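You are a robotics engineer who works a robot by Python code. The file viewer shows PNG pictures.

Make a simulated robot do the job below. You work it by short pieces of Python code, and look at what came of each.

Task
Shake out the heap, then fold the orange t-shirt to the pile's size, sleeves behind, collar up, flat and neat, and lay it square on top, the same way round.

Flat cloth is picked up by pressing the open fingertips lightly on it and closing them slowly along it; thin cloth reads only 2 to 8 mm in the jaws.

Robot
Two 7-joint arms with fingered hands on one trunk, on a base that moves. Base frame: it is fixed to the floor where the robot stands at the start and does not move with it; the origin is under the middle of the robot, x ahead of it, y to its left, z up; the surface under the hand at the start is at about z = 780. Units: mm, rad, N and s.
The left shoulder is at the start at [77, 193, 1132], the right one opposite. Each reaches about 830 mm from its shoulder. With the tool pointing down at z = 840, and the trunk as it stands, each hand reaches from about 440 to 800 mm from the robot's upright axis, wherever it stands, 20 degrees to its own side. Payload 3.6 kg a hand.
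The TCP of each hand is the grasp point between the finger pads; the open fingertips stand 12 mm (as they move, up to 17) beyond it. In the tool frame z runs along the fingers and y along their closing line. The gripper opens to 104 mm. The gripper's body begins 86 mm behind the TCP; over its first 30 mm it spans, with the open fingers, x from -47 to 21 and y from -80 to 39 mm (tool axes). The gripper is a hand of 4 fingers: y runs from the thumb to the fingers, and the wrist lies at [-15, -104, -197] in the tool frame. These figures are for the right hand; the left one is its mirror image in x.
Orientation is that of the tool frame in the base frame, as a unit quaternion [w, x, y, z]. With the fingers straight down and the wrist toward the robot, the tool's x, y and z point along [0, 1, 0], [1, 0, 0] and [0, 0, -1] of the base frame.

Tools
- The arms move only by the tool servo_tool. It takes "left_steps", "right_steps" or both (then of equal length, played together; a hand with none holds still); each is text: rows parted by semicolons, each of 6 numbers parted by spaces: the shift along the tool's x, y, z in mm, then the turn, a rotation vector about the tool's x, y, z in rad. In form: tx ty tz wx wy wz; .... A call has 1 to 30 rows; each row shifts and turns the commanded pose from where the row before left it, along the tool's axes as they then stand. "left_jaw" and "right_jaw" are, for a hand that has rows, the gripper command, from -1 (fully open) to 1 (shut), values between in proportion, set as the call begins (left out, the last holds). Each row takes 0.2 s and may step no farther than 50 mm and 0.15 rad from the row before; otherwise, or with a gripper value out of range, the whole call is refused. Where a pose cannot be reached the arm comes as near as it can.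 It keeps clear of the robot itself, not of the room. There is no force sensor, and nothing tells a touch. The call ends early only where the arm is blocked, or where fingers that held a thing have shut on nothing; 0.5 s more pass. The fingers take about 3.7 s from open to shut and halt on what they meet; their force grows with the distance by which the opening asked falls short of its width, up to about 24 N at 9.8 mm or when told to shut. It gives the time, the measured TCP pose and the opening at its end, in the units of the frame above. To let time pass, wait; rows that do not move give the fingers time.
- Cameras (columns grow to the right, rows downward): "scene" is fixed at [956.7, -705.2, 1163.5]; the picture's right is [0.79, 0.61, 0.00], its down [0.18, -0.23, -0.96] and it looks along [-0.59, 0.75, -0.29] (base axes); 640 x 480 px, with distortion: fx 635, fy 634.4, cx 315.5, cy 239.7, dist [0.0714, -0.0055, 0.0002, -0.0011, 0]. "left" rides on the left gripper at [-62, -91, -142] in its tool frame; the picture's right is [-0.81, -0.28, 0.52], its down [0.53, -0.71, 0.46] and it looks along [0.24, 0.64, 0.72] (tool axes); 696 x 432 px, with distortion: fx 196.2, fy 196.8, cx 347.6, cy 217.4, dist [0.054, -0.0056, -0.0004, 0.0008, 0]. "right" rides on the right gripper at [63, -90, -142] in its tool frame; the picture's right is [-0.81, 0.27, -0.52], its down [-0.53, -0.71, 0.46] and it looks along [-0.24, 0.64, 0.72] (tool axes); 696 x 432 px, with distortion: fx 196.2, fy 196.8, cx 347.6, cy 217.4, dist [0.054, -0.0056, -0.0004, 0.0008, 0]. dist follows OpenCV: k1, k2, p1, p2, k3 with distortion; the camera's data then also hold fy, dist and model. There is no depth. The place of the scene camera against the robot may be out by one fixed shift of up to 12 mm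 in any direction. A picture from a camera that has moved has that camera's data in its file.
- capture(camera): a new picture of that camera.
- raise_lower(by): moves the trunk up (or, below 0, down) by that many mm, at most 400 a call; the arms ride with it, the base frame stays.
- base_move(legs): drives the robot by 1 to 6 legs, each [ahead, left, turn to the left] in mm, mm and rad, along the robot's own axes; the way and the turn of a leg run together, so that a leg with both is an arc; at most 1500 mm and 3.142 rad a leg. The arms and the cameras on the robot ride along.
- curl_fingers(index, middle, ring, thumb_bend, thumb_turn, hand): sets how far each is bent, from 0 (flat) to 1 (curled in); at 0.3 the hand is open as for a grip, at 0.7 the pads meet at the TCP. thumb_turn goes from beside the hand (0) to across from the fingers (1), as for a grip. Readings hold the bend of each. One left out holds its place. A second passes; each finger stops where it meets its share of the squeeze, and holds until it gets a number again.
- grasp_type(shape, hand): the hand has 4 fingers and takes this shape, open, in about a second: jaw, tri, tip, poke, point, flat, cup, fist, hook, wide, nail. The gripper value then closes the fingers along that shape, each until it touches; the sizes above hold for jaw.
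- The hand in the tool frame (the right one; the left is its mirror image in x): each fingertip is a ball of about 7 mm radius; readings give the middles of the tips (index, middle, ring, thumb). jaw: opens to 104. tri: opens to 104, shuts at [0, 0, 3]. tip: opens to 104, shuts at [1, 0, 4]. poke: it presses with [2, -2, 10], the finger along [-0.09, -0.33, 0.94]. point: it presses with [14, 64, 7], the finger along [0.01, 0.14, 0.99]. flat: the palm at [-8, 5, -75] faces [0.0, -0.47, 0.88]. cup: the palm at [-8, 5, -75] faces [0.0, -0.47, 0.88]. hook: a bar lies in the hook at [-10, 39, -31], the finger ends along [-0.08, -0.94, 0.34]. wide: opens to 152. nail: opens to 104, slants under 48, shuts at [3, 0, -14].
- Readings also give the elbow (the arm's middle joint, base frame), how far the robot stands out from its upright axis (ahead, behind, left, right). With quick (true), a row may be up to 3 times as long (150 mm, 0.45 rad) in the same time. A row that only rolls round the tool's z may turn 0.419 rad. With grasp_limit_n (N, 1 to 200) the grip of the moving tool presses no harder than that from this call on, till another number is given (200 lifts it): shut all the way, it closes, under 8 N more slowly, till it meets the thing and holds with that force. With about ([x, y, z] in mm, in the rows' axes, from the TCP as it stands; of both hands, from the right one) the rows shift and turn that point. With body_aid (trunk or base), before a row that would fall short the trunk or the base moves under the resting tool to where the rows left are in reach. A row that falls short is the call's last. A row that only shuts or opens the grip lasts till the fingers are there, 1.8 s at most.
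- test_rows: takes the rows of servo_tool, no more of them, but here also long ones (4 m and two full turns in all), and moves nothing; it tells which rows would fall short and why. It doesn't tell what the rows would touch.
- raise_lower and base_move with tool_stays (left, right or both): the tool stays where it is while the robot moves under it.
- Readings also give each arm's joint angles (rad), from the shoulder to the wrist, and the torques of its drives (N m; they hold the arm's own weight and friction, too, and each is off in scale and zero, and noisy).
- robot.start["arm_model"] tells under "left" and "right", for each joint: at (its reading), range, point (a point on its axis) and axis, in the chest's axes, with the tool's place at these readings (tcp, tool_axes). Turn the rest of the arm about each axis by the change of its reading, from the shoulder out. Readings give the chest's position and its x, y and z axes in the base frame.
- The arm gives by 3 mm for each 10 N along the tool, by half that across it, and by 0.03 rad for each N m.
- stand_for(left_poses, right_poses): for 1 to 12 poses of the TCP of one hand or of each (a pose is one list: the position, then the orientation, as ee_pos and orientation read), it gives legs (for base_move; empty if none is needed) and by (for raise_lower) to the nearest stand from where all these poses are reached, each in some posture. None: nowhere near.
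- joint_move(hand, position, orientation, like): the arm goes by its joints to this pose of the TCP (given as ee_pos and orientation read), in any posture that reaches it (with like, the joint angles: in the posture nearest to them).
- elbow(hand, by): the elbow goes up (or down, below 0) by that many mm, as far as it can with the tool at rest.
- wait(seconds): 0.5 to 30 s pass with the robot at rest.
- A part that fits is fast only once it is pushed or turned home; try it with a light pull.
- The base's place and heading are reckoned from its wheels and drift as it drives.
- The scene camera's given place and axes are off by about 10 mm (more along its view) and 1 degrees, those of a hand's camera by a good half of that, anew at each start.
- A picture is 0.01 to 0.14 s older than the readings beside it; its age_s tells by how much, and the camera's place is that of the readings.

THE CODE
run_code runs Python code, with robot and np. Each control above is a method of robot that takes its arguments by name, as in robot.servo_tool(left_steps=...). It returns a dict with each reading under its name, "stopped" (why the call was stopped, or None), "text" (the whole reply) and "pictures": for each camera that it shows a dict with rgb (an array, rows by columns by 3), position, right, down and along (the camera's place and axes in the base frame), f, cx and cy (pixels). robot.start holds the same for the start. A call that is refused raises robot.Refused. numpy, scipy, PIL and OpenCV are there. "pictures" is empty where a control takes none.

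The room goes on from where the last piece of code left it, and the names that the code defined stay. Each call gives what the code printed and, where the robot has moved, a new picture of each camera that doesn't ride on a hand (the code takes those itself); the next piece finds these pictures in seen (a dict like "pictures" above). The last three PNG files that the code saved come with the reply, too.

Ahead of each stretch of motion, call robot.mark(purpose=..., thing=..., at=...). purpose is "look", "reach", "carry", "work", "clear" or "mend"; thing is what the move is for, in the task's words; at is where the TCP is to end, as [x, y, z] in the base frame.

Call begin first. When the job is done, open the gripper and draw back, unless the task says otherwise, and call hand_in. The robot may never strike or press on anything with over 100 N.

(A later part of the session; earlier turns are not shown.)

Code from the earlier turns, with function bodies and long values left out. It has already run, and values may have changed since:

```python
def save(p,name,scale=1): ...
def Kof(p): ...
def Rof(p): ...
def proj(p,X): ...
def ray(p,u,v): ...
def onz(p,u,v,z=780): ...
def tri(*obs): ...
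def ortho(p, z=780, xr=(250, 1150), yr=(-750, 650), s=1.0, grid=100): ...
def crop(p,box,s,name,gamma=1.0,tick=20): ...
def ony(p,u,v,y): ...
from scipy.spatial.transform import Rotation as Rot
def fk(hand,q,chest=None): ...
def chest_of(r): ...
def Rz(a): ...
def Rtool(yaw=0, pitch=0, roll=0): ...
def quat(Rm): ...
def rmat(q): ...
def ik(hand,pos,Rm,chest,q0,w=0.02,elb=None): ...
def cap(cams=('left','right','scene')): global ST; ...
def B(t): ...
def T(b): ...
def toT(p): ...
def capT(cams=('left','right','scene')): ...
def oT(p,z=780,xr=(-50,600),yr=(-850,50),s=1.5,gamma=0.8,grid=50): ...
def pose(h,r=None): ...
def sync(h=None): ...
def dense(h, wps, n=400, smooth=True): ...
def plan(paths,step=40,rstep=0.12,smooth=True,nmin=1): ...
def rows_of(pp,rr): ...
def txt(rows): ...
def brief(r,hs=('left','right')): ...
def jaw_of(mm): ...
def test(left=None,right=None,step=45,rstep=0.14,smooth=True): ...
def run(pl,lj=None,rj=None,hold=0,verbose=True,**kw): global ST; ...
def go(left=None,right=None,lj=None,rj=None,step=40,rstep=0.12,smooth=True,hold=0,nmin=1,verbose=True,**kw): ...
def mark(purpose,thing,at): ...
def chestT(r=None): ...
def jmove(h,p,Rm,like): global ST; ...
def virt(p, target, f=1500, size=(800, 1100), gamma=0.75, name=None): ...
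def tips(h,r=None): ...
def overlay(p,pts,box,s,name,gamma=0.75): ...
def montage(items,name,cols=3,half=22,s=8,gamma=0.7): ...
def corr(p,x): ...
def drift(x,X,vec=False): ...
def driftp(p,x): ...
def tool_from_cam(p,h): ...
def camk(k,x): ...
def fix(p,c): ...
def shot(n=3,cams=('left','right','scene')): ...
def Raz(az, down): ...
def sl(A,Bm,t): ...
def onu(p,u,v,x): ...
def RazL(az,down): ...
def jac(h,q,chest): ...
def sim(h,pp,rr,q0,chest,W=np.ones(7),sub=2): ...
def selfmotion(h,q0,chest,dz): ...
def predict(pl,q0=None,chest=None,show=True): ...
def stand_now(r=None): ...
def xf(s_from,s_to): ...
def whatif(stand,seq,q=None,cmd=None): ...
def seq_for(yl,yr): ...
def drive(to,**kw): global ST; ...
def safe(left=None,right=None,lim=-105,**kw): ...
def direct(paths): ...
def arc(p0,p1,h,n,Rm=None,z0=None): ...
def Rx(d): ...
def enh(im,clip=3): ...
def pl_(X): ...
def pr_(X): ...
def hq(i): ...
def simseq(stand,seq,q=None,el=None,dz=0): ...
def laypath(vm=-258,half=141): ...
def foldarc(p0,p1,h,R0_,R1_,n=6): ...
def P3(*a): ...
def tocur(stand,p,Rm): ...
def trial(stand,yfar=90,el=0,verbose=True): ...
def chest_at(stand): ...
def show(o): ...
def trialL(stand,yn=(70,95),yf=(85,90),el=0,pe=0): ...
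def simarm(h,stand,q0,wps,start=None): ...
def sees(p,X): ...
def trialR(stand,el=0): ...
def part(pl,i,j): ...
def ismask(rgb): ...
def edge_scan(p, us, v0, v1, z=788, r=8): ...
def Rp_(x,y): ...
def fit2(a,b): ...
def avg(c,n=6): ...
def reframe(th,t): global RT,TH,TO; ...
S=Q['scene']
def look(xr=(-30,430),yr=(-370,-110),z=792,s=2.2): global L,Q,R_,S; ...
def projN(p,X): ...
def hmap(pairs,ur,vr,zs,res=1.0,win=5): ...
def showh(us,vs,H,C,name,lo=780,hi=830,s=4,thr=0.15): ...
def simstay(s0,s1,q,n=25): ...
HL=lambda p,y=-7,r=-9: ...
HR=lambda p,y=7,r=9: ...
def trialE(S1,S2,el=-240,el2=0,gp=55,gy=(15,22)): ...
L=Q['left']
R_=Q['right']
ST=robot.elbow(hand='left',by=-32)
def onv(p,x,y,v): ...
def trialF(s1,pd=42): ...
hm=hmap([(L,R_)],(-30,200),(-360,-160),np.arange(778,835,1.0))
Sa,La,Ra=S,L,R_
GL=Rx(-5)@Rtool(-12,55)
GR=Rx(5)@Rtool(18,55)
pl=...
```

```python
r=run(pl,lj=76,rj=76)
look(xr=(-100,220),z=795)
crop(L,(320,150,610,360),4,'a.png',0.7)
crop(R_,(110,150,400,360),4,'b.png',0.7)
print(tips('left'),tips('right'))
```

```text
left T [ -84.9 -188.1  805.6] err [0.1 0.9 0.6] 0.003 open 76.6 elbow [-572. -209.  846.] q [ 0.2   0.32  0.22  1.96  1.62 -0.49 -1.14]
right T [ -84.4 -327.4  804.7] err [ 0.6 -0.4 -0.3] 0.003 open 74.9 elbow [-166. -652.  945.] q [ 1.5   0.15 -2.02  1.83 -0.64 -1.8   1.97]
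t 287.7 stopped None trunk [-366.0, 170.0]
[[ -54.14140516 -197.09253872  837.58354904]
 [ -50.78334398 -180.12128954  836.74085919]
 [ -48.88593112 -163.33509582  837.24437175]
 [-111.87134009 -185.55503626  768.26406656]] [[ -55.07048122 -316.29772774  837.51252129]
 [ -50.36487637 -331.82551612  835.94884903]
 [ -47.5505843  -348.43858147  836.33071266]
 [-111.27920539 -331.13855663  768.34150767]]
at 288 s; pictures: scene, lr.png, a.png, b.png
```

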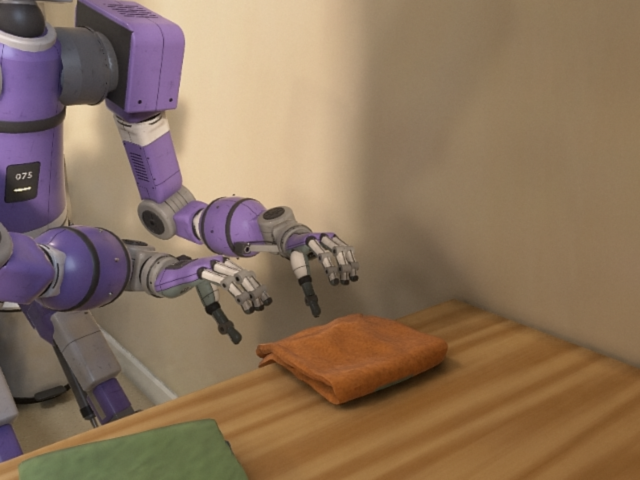

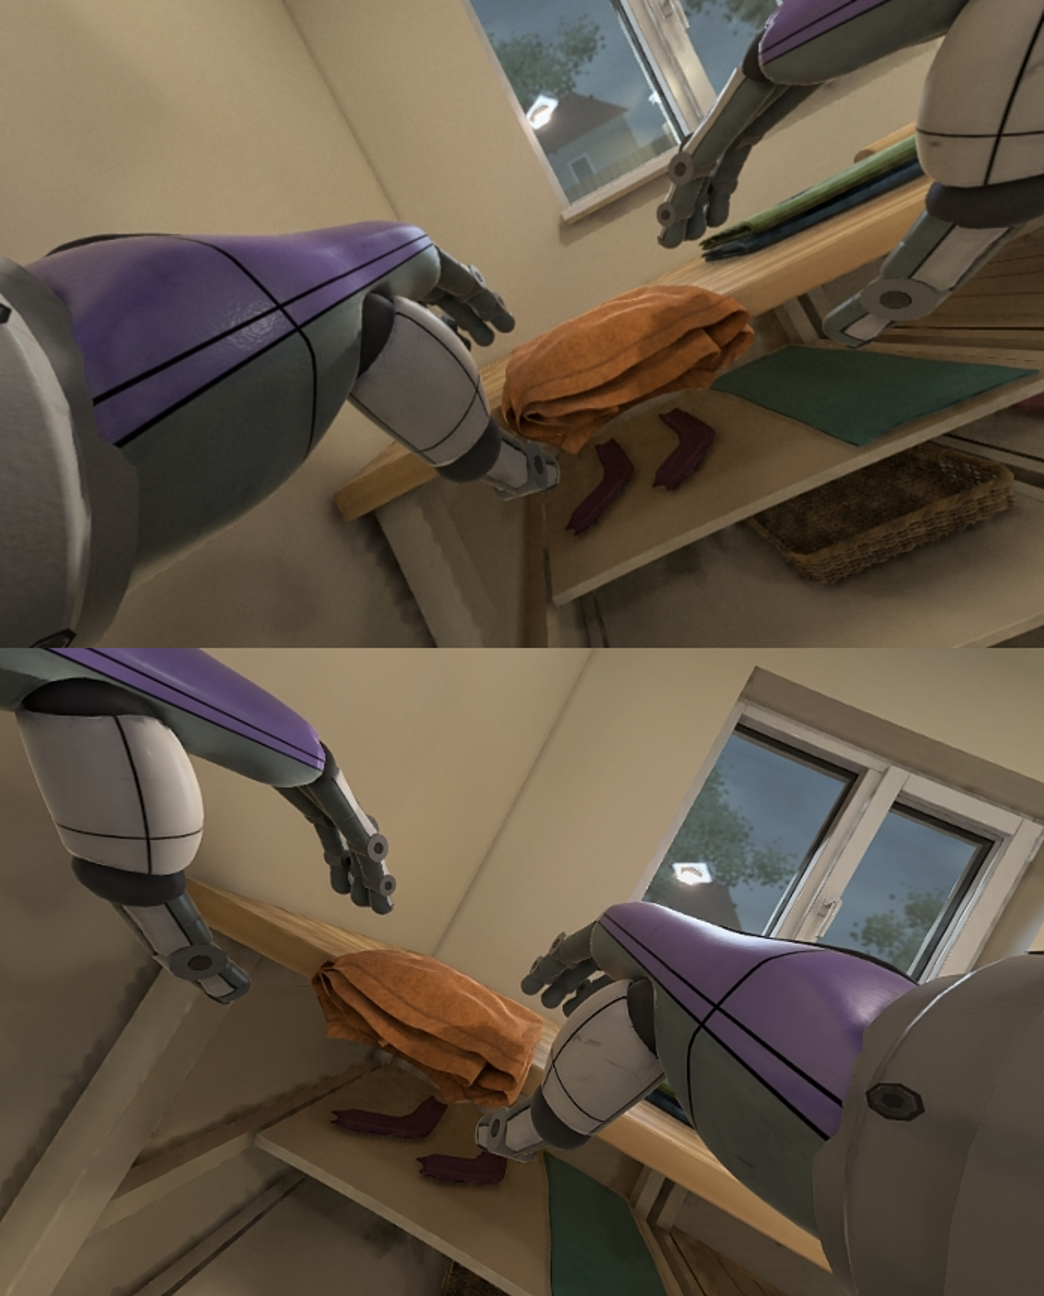

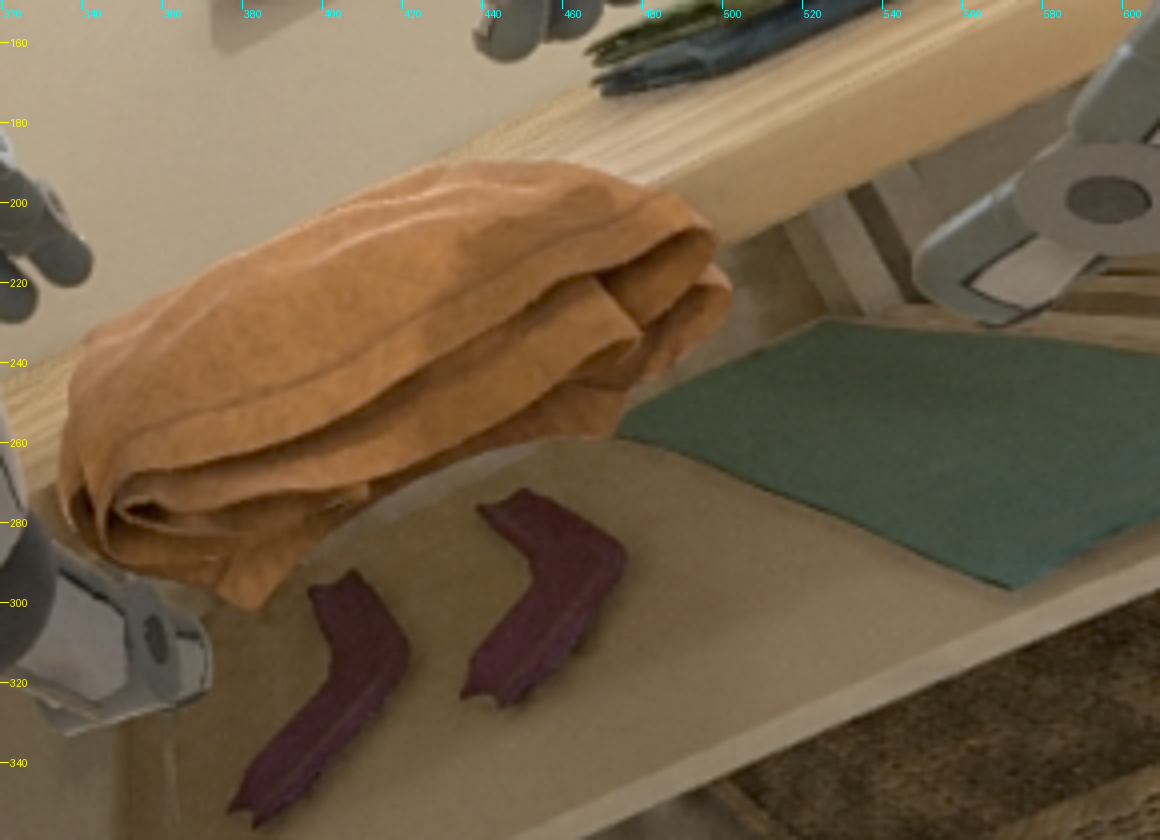

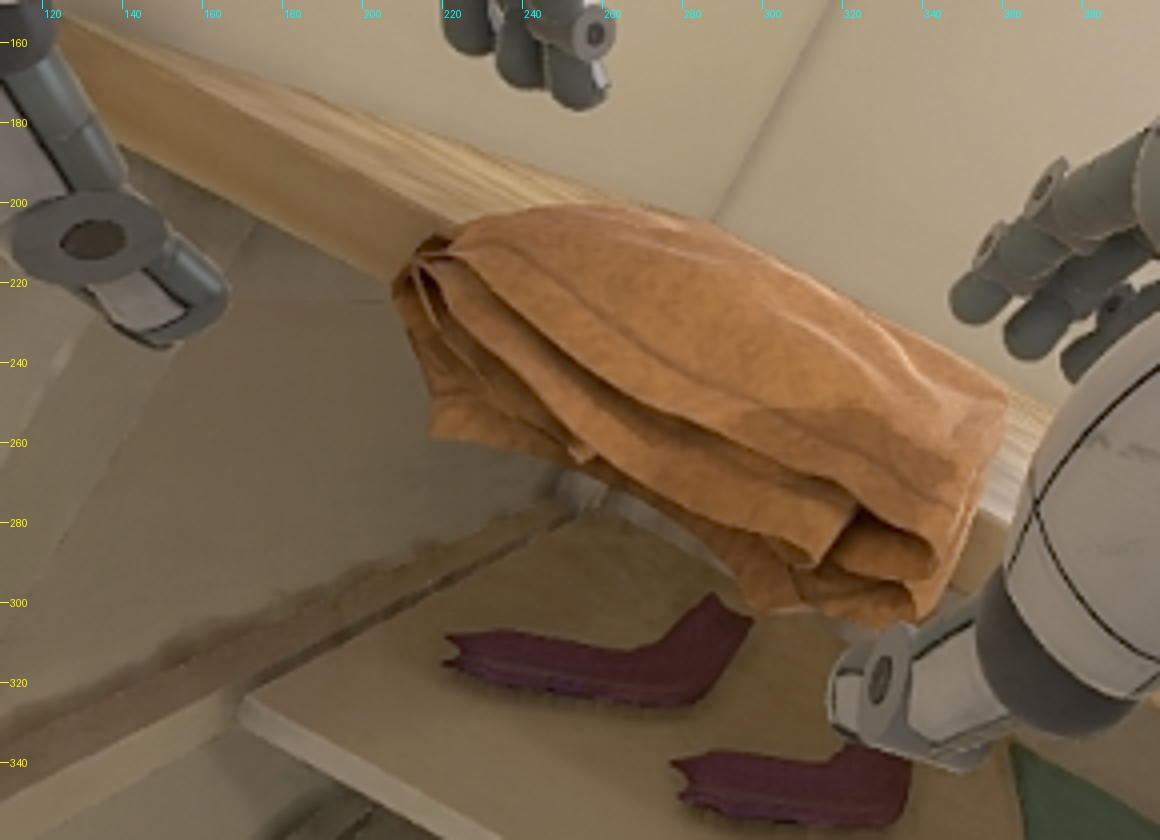

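```python
for n,a,b in [('neckL',(383,302),(217,258)),('neckR',(473,258),(297,302)),('hemL',(349,274),(216,215)),('hemR',(498,209),(344,289)),('shL',(335,276),(208,221)),('shR',(502,223),(341,303)),
 ('ear',(479,234),(313,291)),('Lflap',(411,273),(255,265))]:
    print(n,tri((L,*a),(R_,*b)))
# table front face lines: top and bottom edges
for nm,p,pts in [('Ltop',L,[(520,178),(570,153)]),('Lbot',L,[(520,202),(580,175)]),('Rtop',R_,[(140,164),(200,194)]),('Rbot',R_,[(140,185),(195,214)])]:
    print(nm,[onu(p,x,y,8).round(1) for x,y in pts])
for n,a,b in [('neckL',(La,(425,337)),(L,(383,302)))]: pass
print([proj(La,np.array(x)) for x in [(8,-400,780),(8,-500,780)]])
```

```text
neckL (array([ -32.2, -197.4,  733.3]), [0.4, 0.4])
neckR (array([ -35.6, -300.2,  734.2]), [0.4, 0.4])
hemL (array([ -45.7, -181. ,  778.7]), [0.9, 0.9])
hemR (array([ -45. , -338.2,  771.6]), [1.2, 1.2])
shL (array([ -29.5, -165.2,  772.1]), [8.7, 8.7])
shR (array([ -31.1, -343.8,  752.8]), [1.0, 1.0])
ear (array([ -48.4, -310.5,  757.5]), [0.6, 0.6])
Lflap (array([ -31.1, -238.3,  746. ]), [0.9, 0.9])
Ltop [array([   8., -410.,  776.]), array([   8., -470.,  776.])]
Lbot [array([   8., -397.,  751.]), array([   8., -468.,  748.])]
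Rtop [array([  8., -26., 777.]), array([   8., -114.,  778.])]
Rbot [array([  8., -40., 752.]), array([   8., -121.,  752.])]
[array([543.3668197 , 199.15528202]), array([641.66611534, 148.54852854])]
at 288 s; pictures: none, as the robot has not moved
```

```python
def repose(p,h,P,Rm):
    P0,R0=pose(h)
    M=Rm@R0.T
    q=dict(p); q['position']=P+M@(np.array(p['position'])-P0)
    for k in ['right','down','along']: q[k]=M@np.array(p[k])
    return q
print(L.keys())
for name,PL,RL,PR,RR,a,b,a2,b2 in [('shut',P3(15.3,-186.2,815.5),HL(47),P3(13.5,-323.1,813.8),HR(47),(343,257),(177,188),(528,186),(343,269)),
      ('w24',P3(3,-185,807),HL(47),P3(2,-324,807),HR(47),(351,279),(150,207),(558,199),(338,289)),
      ('w76',*pose('left'),*pose('right'),(358,309),(133,209),(597,199),(329,319))]:
    l=repose(L,'left',PL,RL); r_=repose(R_,'right',PR,RR)
    X,e=tri((l,*a),(r_,*b)); X2,e2=tri((l,*a2),(r_,*b2))
    print(name,'L knuckle tool',(RL.T@(X-PL)).round(1),e,' R knuckle tool',(RR.T@(X2-PR)).round(1),e2)
print(ST['left_bend'],ST['right_bend'])
for h in ['left','right']:
    P,Rm=pose(h); print(((tips(h)-P)@Rm).round(1))
```

```text
dict_keys(['position', 'right', 'down', 'along', 'f', 'cx', 'cy', 'fy', 'dist', 'model', 'age_s', 'rgb'])
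shut L knuckle tool [ -9.  -12.4 -17.1] [0.5, 0.5]  R knuckle tool [  7.5 -12.8 -10.8] [0.0, 0.0]
w24 L knuckle tool [ -9.3 -29.  -16.3] [0.7, 0.7]  R knuckle tool [  6.8 -29.5 -12.1] [0.6, 0.6]
w76 L knuckle tool [ -8.6 -48.6 -18.2] [0.2, 0.2]  R knuckle tool [  8.1 -49.9 -16.5] [0.0, 0.0]
[0.41, 0.41, 0.41, 0.41, 0.99] [0.41, 0.41, 0.41, 0.42, 0.99]
[[ -5.8  44.7   4.3]
 [ 11.5  45.3   3.7]
 [ 28.2  46.    1.2]
 [  0.8 -46.    3.3]]
[[  5.5  44.9   3.8]
 [-10.8  45.    3.8]
 [-27.4  45.3   0.9]
 [  0.4 -45.3   2.3]]
at 288 s; pictures: none, as the robot has not moved
```

```python
def Ry_(d): return Rot.from_rotvec([0,np.radians(d),0]).as_matrix()
AL,AR=10,16
def G(h,p,yaw=0): return Rtool(yaw,p)@Ry_(AR if h=='right' else -AL)
print(G('right',62).round(2)); print(G('left',62).round(2))
for n,a,b in [('neckbaseL',(373,297),(218,248)),('neckbaseR',(476,247),(311,301)),('edgeR',(487,240),(328,305))]:
    print(n,tri((L,*a),(R_,*b)))
def tcp_for_thumb(h,u,v,z,w,p):
    return P3(u,v,z)-G(h,p)@np.array([0,-(w/2+7.5),2.7])
VL,VR=-186,-327
def both(f): return {h:f(h) for h in ['left','right']}
V={'left':VL,'right':VR}
def pair(c,yaw,p,half=70.5):
    d=Rz(np.radians(yaw))@np.array([0,half,0])
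    return {'left':(np.array(c)+d,G('left',p,yaw)),'right':(np.array(c)-d,G('right',p,yaw))}
def paths(lst): return {h:[x[h] for x in lst] for h in ['left','right']}
PG=62
seq=[('ins',both(lambda h:[(tcp_for_thumb(h,-70,V[h],725,104,PG),G(h,PG)),(tcp_for_thumb(h,-9,V[h],718,104,PG),G(h,PG))])),
     ('up',both(lambda h:[(tcp_for_thumb(h,-20,V[h],775,45,PG),G(h,PG))])),
     ('lift',paths([pair((0,-256.5,860),0,45),pair((45,-256.5,940),0,22),pair((70,-256.5,1005),0,5)])),
     ('over',paths([pair((85,-400,1015),-8,3),pair((100,-570,1015),-16,0)]))]
s0=stand_now()
o=simseq(s0,seq); show(o[0]); qo=o[1]
```

```text
[[-0.24  0.47  0.85]
 [ 0.96  0.    0.28]
 [ 0.13  0.88 -0.45]]
[[ 0.15  0.47  0.87]
 [ 0.98  0.   -0.17]
 [-0.08  0.88 -0.46]]
neckbaseL (array([ -27. , -189.8,  740.9]), [0.1, 0.1])
neckbaseR (array([ -24.7, -313.1,  738. ]), [0.6, 0.6])
edgeR (array([ -10.6, -333.4,  735.8]), [1.1, 1.1])
    ins left {'err': 0.0, 'ev': -246, 'wv': -130, 'ez': 821, 'wr': 443, 'er': 225, 'q': [0.57, 0.04, 0.3, 1.45, 1.97, -0.68, -1.83]}
    ins right {'err': 0.0, 'ev': -631, 'wv': -396, 'ez': 927, 'wr': 266, 'er': 369, 'q': [1.46, 0.08, -2.03, 1.31, -0.77, -1.63, 2.27]}
    up left {'err': 0.0, 'ev': -264, 'wv': -136, 'ez': 822, 'wr': 472, 'er': 240, 'q': [0.47, 0.08, 0.27, 1.64, 1.92, -0.6, -1.68]}
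    up right {'err': 0.0, 'ev': -640, 'wv': -396, 'ez': 945, 'wr': 323, 'er': 386, 'q': [1.5, 0.11, -2.03, 1.5, -0.76, -1.72, 2.16]}
    lift left {'err': 2.5, 'ev': -138, 'wv': -137, 'ez': 834, 'wr': 474, 'er': 294, 'q': [1.48, 0.39, -0.18, 1.57, 0.68, -1.68, 0.16]}
    lift right {'err': 0.0, 'ev': -652, 'wv': -396, 'ez': 961, 'wr': 326, 'er': 402, 'q': [1.97, 0.25, -1.25, 1.59, 0.74, -1.51, 1.48]}
    over left {'err': 0.0, 'ev': -155, 'wv': -168, 'ez': 989, 'wr': 560, 'er': 390, 'q': [1.75, -0.18, -0.52, 1.13, 0.53, -1.56, 0.31]}
    over right {'err': 0.0, 'ev': -698, 'wv': -426, 'ez': 1099, 'wr': 479, 'er': 467, 'q': [1.86, 1.05, -1.04, 1.97, 1.01, -1.5, 1.36]}
at 288 s; pictures: none, as the robot has not moved
```

```python
hm=hmap([(La,Ra)],(-60,170),(-360,-160),np.arange(760,835,1.0))
showh(*hm,'hm.png')
PG=66
ins=both(lambda h:[(tcp_for_thumb(h,-95,V[h],735,104,PG-8),G(h,PG-8)),(tcp_for_thumb(h,-55,V[h],717,104,PG),G(h,PG)),(tcp_for_thumb(h,-9,V[h],714,104,PG),G(h,PG))])
for h in ins:
    for P,Rm in ins[h]: print(h,P.round(0),'finger',(P+Rm@np.array([0,59,3])).round(0))
pl=safe(**ins,step=20)
```

```text
left [ -66. -186.  787.] finger [ -32. -186.  835.]
left [ -33. -186.  772.] finger [  -7. -186.  825.]
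left [  13. -186.  769.] finger [  39. -186.  822.]
right [ -66. -328.  787.] finger [ -32. -327.  835.]
right [ -33. -328.  772.] finger [  -7. -327.  825.]
right [  13. -328.  769.] finger [  39. -327.  822.]
left rows 6 elbow v max -247.0 z min 820.0 end [-445. -281.  823.] wrist v max -132.0 err 0.0 q [ 0.58 -0.    0.36  1.38  2.05 -0.78 -1.97]
right rows 6 elbow v max -623.0 z min 922.0 end [-183. -623.  929.] wrist v max -396.0 err 0.0 q [ 1.44  0.05 -2.07  1.24 -0.82 -1.67  2.3 ]
at 288 s; pictures: scene, hm.png
```

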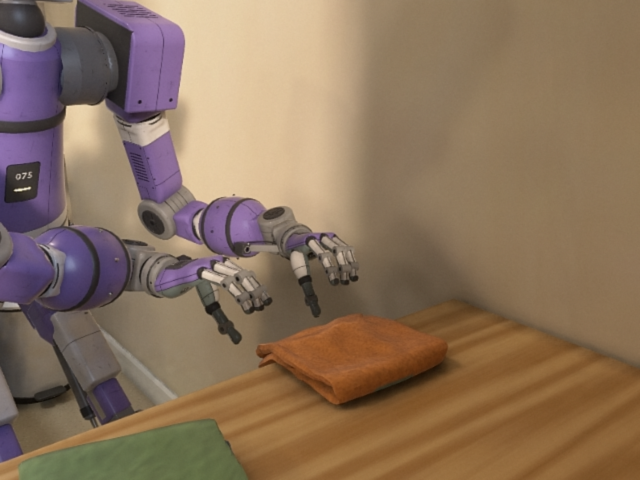

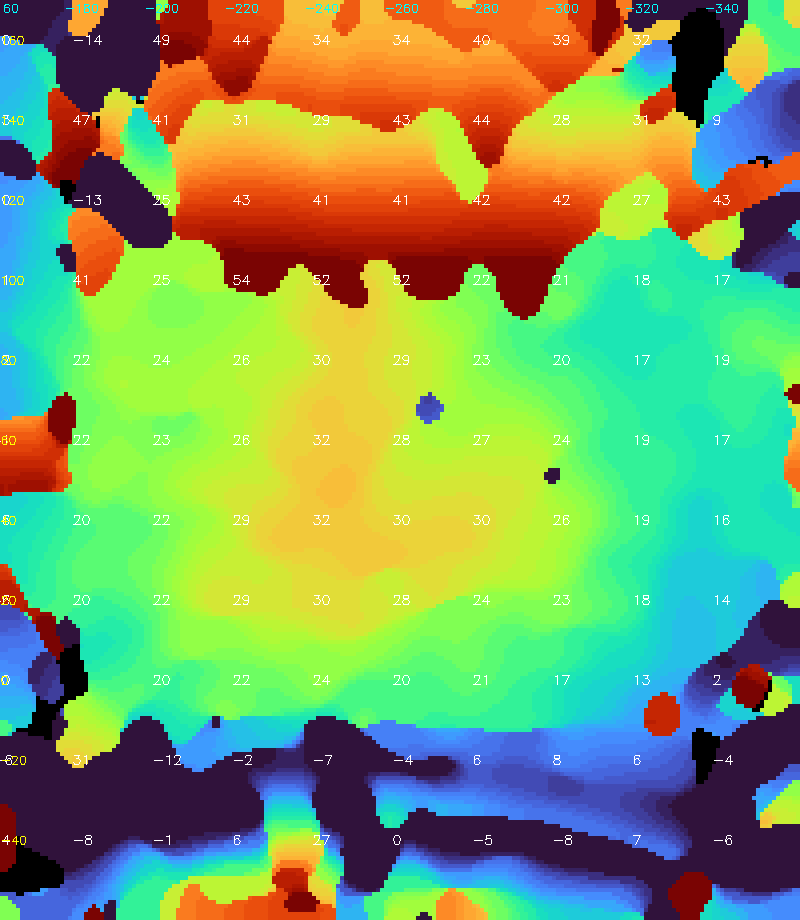

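```python
r=run(pl,lj=104,rj=104)
print(tips('left'),tips('right'))
look(xr=(-100,220),z=795)
crop(L,(280,120,680,400),3,'a.png',0.7)
crop(R_,(20,120,420,400),3,'b.png',0.7)
crop(S,(180,250,480,440),4,'sc.png',0.8)
```

```text
left T [  13.2 -185.8  770. ] err [ 0.5 -0.3  0.6] 0.004 open 97.9 elbow [-451. -270.  823.] q [ 0.57  0.04  0.3   1.37  2.13 -0.74 -2.  ]
right T [  13.8 -328.4  769.7] err [ 0.9 -0.7  0.3] 0.004 open 97.9 elbow [-199. -638.  909.] q [ 1.34  0.09 -1.89  1.24 -0.98 -1.57  2.22]
t 289.3 stopped None trunk [-366.0, 170.0]
[[  37.90530987 -192.43997211  818.12165031]
 [  41.9688732  -175.35923161  822.04921405]
 [  41.63163626 -158.59671718  824.20429673]
 [  -8.33549406 -187.38088091  715.68140603]] [[  38.51711097 -321.42144997  820.54871923]
 [  43.95675997 -337.81087356  821.57195569]
 [  45.47560675 -354.87478416  821.49411213]
 [ -10.20949457 -328.50429974  714.47529583]]
at 290 s; pictures: scene, a.png, b.png, sc.png
```

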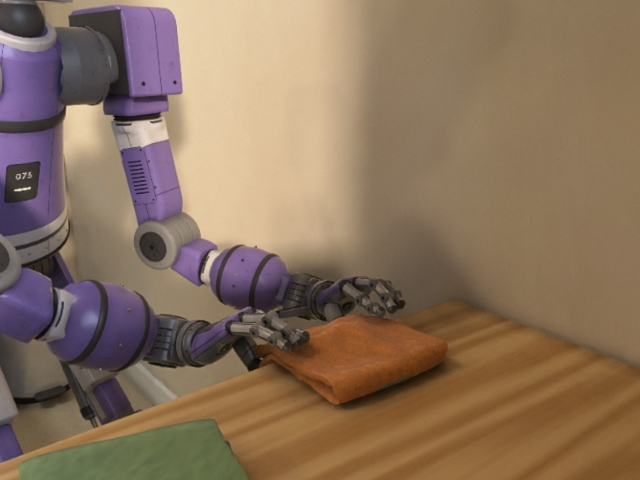

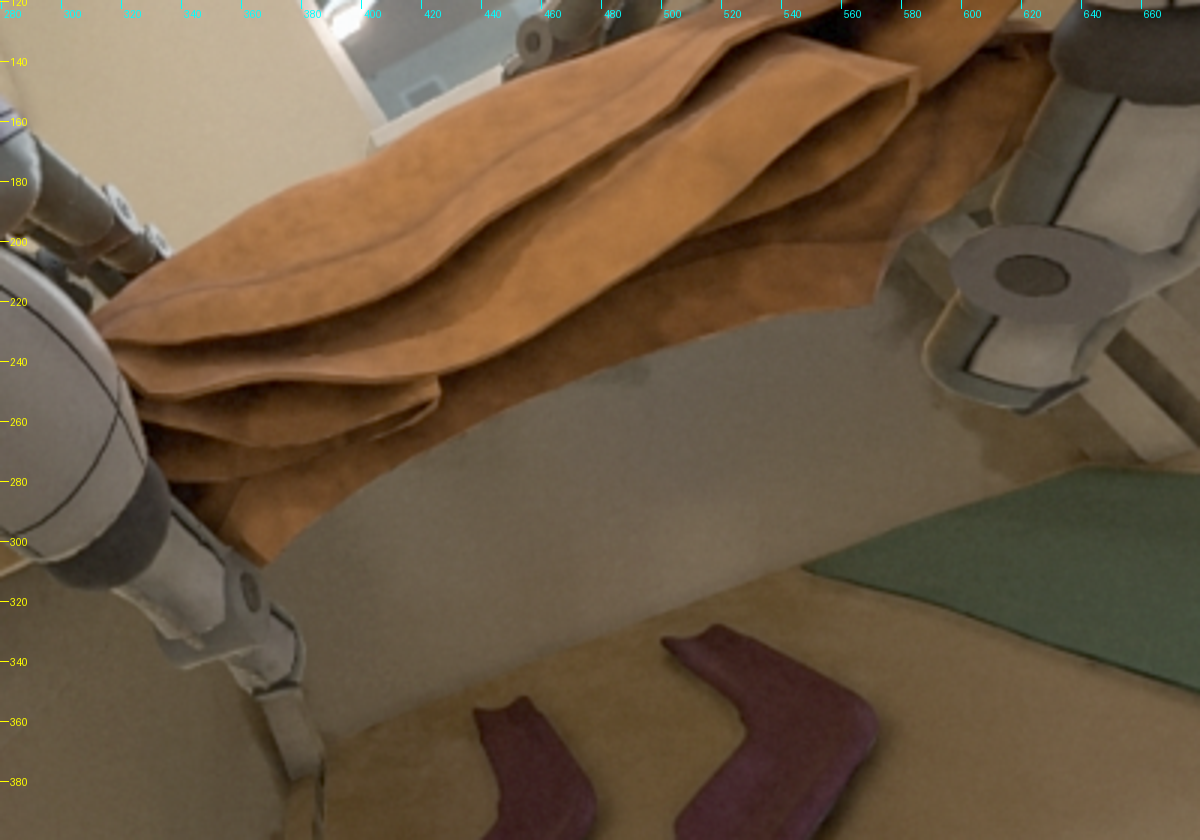

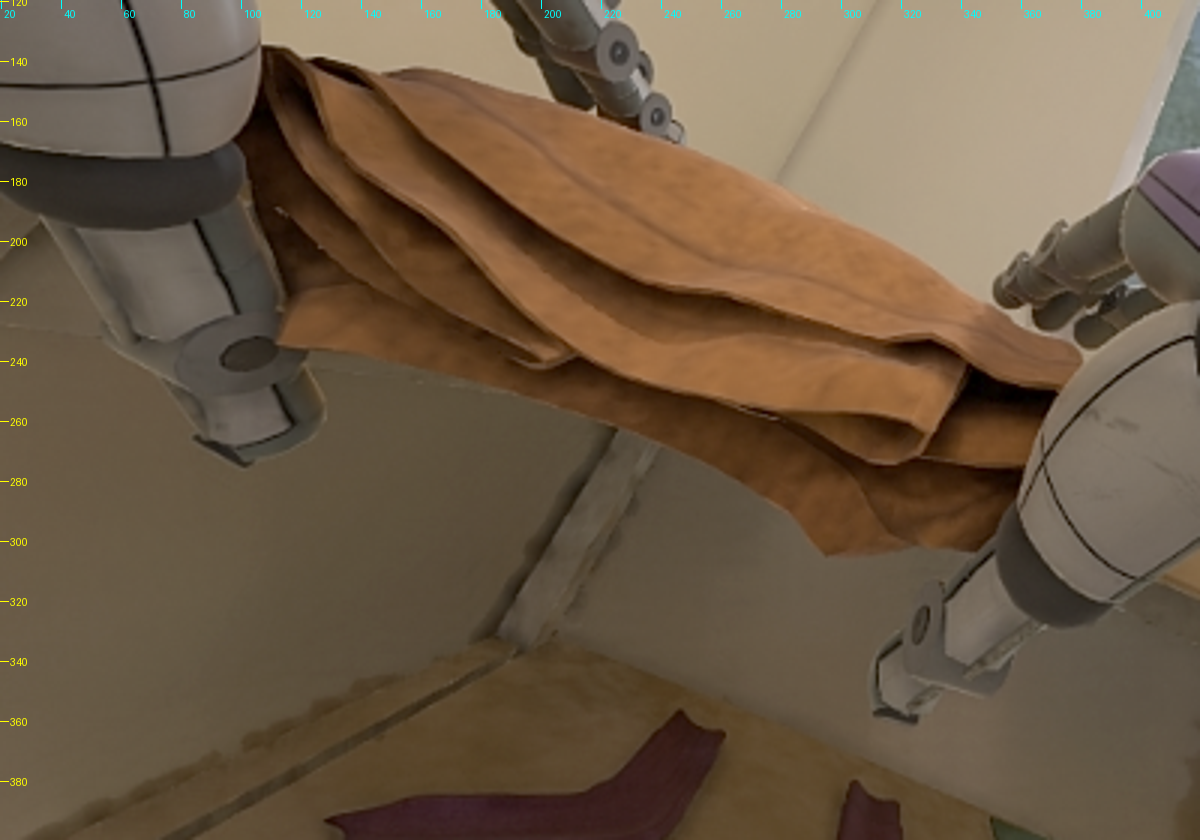

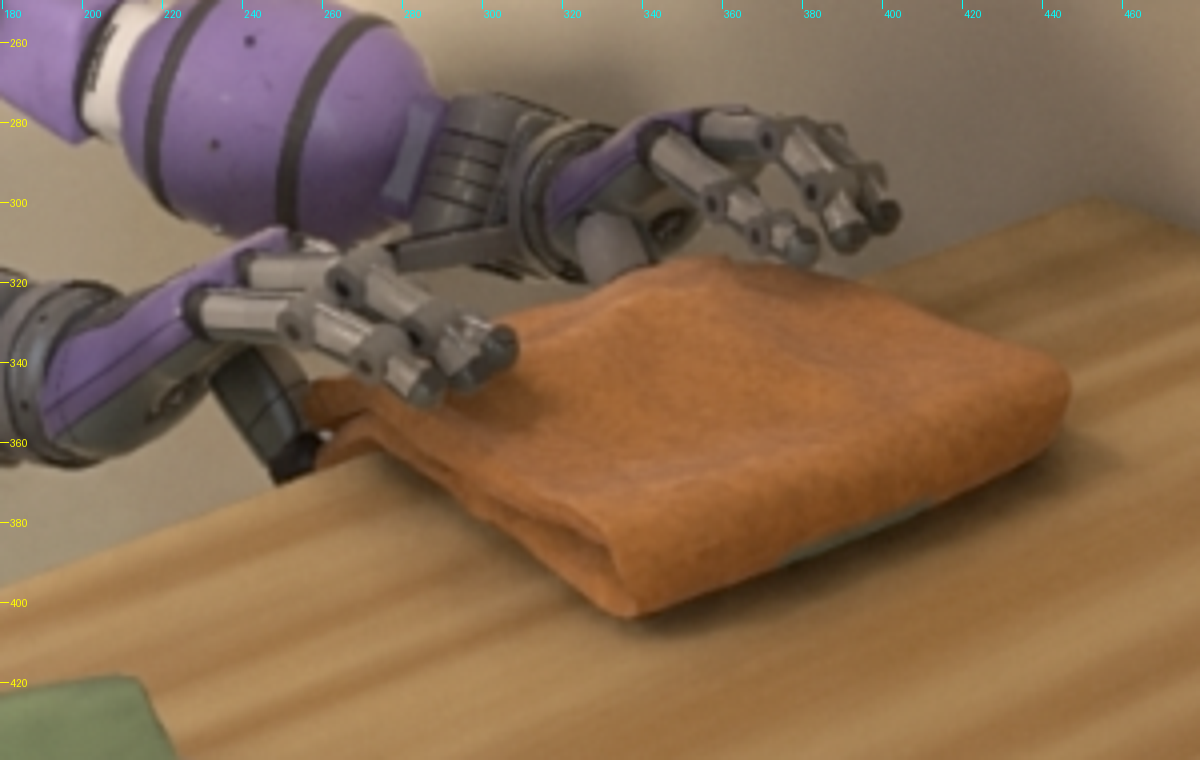

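```python
up=both(lambda h:[(P3(2,V[h]+(0.5 if h=='left' else -0.7),783),G(h,PG)),(tcp_for_thumb(h,-18,V[h],771,45,PG),G(h,PG))])
pl=safe(**up,step=6)
r=run(pl,lj=45,rj=45,hold=2)
print(tips('left'),tips('right'))
look(xr=(-100,220),z=795)
crop(L,(280,120,680,400),3,'a.png',0.7)
crop(R_,(20,120,420,400),3,'b.png',0.7)
crop(S,(180,250,480,440),4,'sc.png',0.8)
```

```text
left rows 7 elbow v max -266.0 z min 822.0 end [-482. -266.  822.] wrist v max -136.0 err 0.0 q [ 0.48  0.07  0.28  1.57  2.1  -0.66 -1.88]
right rows 7 elbow v max -640.0 z min 910.0 end [-191. -651.  915.] wrist v max -396.0 err 0.0 q [ 1.36  0.14 -1.89  1.43 -0.98 -1.64  2.1 ]
left T [  -8.4 -185.6  799.4] err [-0.1 -0.1 -0.1] 0.003 open 44.2 elbow [-486. -257.  823.] q [ 0.47  0.11  0.24  1.57  2.17 -0.62 -1.92]
right T [  -7.6 -328.7  799.9] err [ 0.5 -1.   0.4] 0.003 open 44.4 elbow [-193. -652.  914.] q [ 1.36  0.14 -1.88  1.43 -0.98 -1.64  2.1 ]
t 294.3 stopped None trunk [-366.0, 170.0]
[[   5.91731209 -192.0528154   824.87571545]
 [   9.34805303 -176.09216892  824.38808809]
 [   8.37478248 -158.17621115  825.64156401]
 [ -18.34696193 -186.09283847  771.6601756 ]] [[   6.41519099 -321.7326722   826.17877633]
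 [  10.47551779 -338.30632688  823.11810375]
 [  12.40254043 -355.30184247  824.18066373]
 [ -16.52465681 -327.26065292  771.68276902]]
at 294 s; pictures: scene, a.png, b.png, sc.png
```

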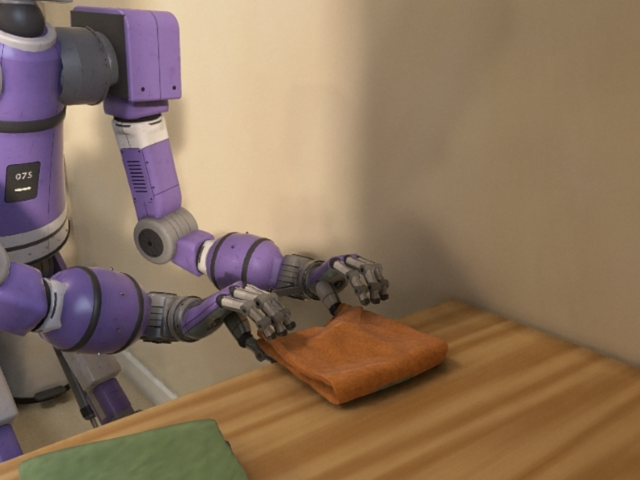

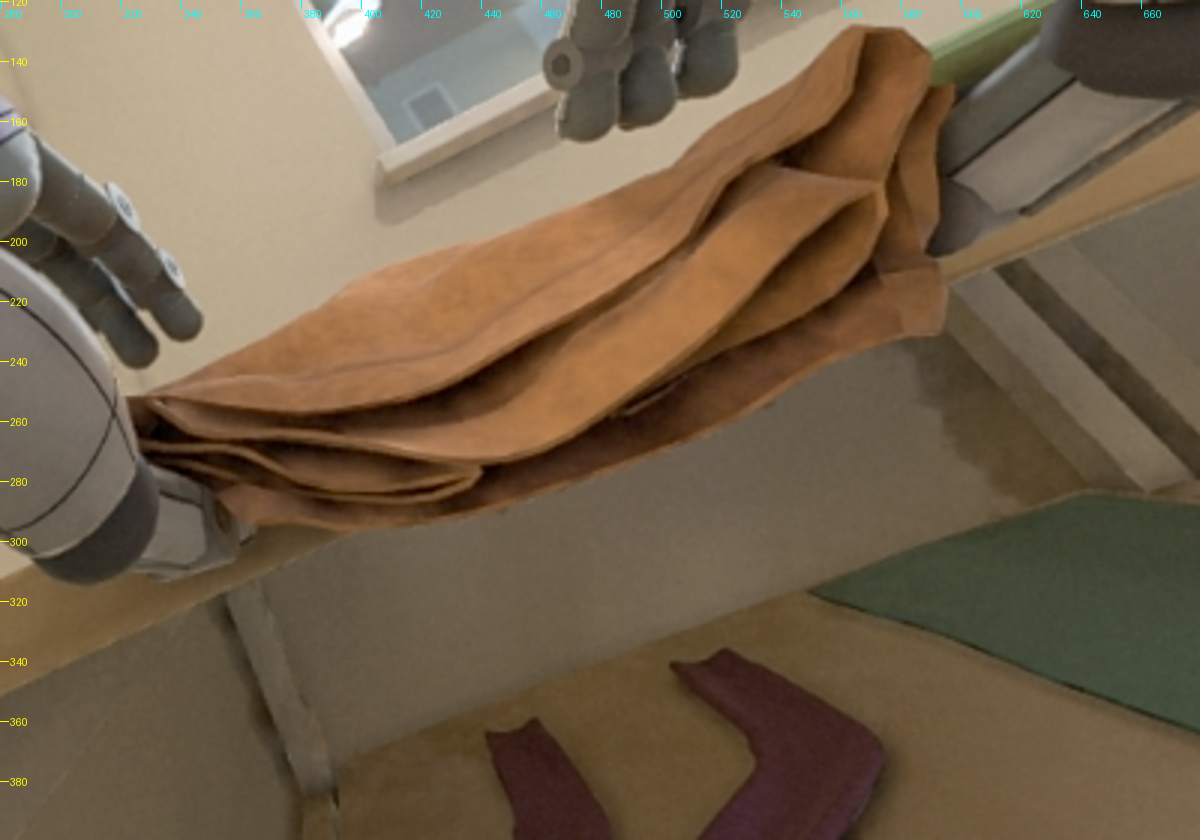

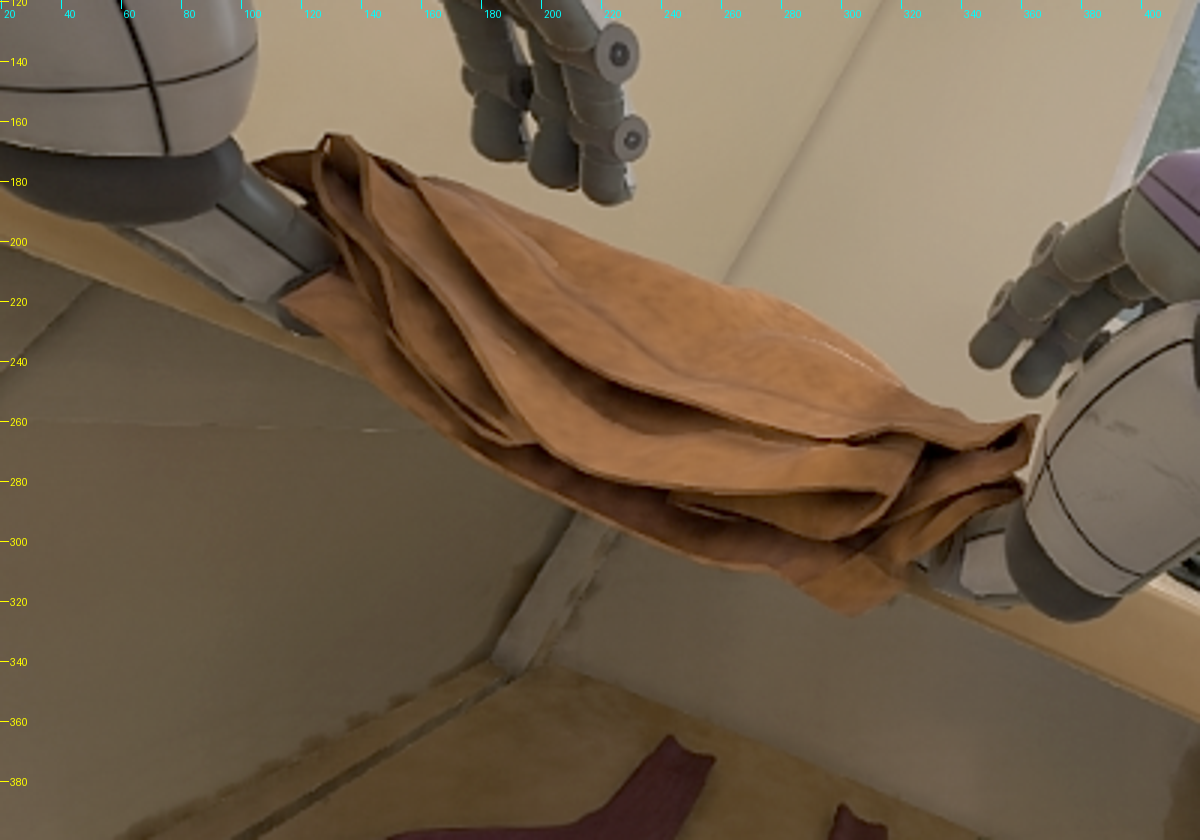

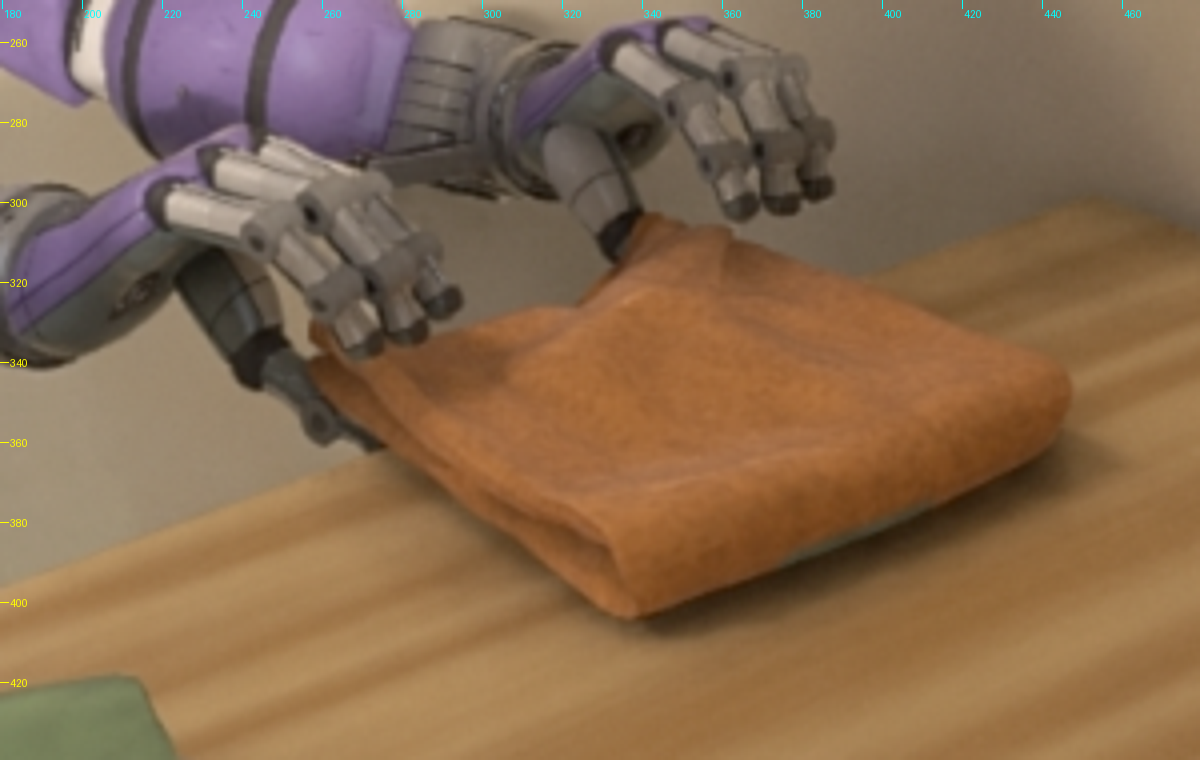

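```python
for n,a,b in [('hemL',(327,252),(131,165)),('hemR',(578,130),(364,260)),('shR',(596,149),(360,283)),('neckR',(592,231),(303,324)),('neckL',(361,294),(113,219)),('ear',(574,181),(315,288))]:
    print(n,tri((L,*a),(R_,*b)))
print(onv(S,338,403,-348),onv(S,447,345,-174))
ri=robot.start['arm_model']['left']['range']; print(ri, robot.start['arm_model']['right']['range'])
```

```text
hemL (array([ -61.2, -190.7,  798.8]), [1.0, 1.0])
hemR (array([ -51.3, -332.1,  800.7]), [1.9, 1.9])
shR (array([ -46.9, -335.6,  787.8]), [0.7, 0.7])
neckR (array([ -43.8, -311.7,  753.6]), [0.4, 0.4])
neckL (array([ -57.5, -198.1,  770.8]), [0.2, 0.2])
ear (array([ -58.2, -309.5,  776.8]), [0.7, 0.7])
[ 144.7706141  -348.          791.72844621] [ 148.31352564 -174.          808.95697586]
[[-1.15192, 2.96706], [-0.40143, 2.56563], [-2.56563, 2.56563], [0.03491, 2.51327], [-2.86234, 2.86234], [-2.00713, 2.00713], [-3.00197, 3.00197]] [[-1.15192, 2.96706], [-0.40143, 2.56563], [-2.56563, 2.56563], [0.03491, 2.51327], [-2.86234, 2.86234], [-2.00713, 2.00713], [-3.00197, 3.00197]]
at 294 s; pictures: none, as the robot has not moved
```

```python
cl={'left':[(P3(-17,-186,792),G('left',PG))],'right':[(P3(-16,-328,792),G('right',PG))]}
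pl=safe(**cl,step=2)
r=run(pl,lj=0,rj=0,hold=3)
print(tips('left'),tips('right'))
look(xr=(-100,220),z=795)
crop(L,(280,120,680,400),3,'a.png',0.7)
crop(R_,(20,120,420,400),3,'b.png',0.7)
crop(S,(180,250,480,440),4,'sc.png',0.8)
```

```text
left rows 6 elbow v max -257.0 z min 823.0 end [-492. -260.  823.] wrist v max -137.0 err 0.0 q [ 0.45  0.1   0.25  1.57  2.18 -0.65 -1.94]
right rows 6 elbow v max -649.0 z min 910.0 end [-197. -649.  910.] wrist v max -396.0 err 0.0 q [ 1.34  0.13 -1.89  1.41 -1.   -1.65  2.11]
left T [ -16.6 -186.5  793.3] err [ 0.4 -0.5  1.3] 0.004 open 0.0 elbow [-491. -261.  822.] q [ 0.45  0.1   0.25  1.57  2.18 -0.65 -1.94]
right T [ -15.4 -328.8  792.7] err [ 0.6 -0.8  0.7] 0.005 open 0.0 elbow [-197. -650.  909.] q [ 1.34  0.13 -1.88  1.42 -1.   -1.65  2.11]
t 296.6 stopped None trunk [-366.0, 170.0]
[[  -9.70753768 -190.82258525  797.78029241]
 [  -6.94152571 -177.96669797  796.36772734]
 [ -12.882302   -158.52995313  791.71260896]
 [ -17.11983494 -186.49265704  781.38640419]] [[ -10.60159072 -320.73616674  798.02713725]
 [  -5.94960288 -334.29382463  793.61591045]
 [  -8.15987049 -355.843522    789.91655101]
 [ -16.81191684 -326.85593609  781.72314165]]
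at 297 s; pictures: scene, a.png, b.png, sc.png
```

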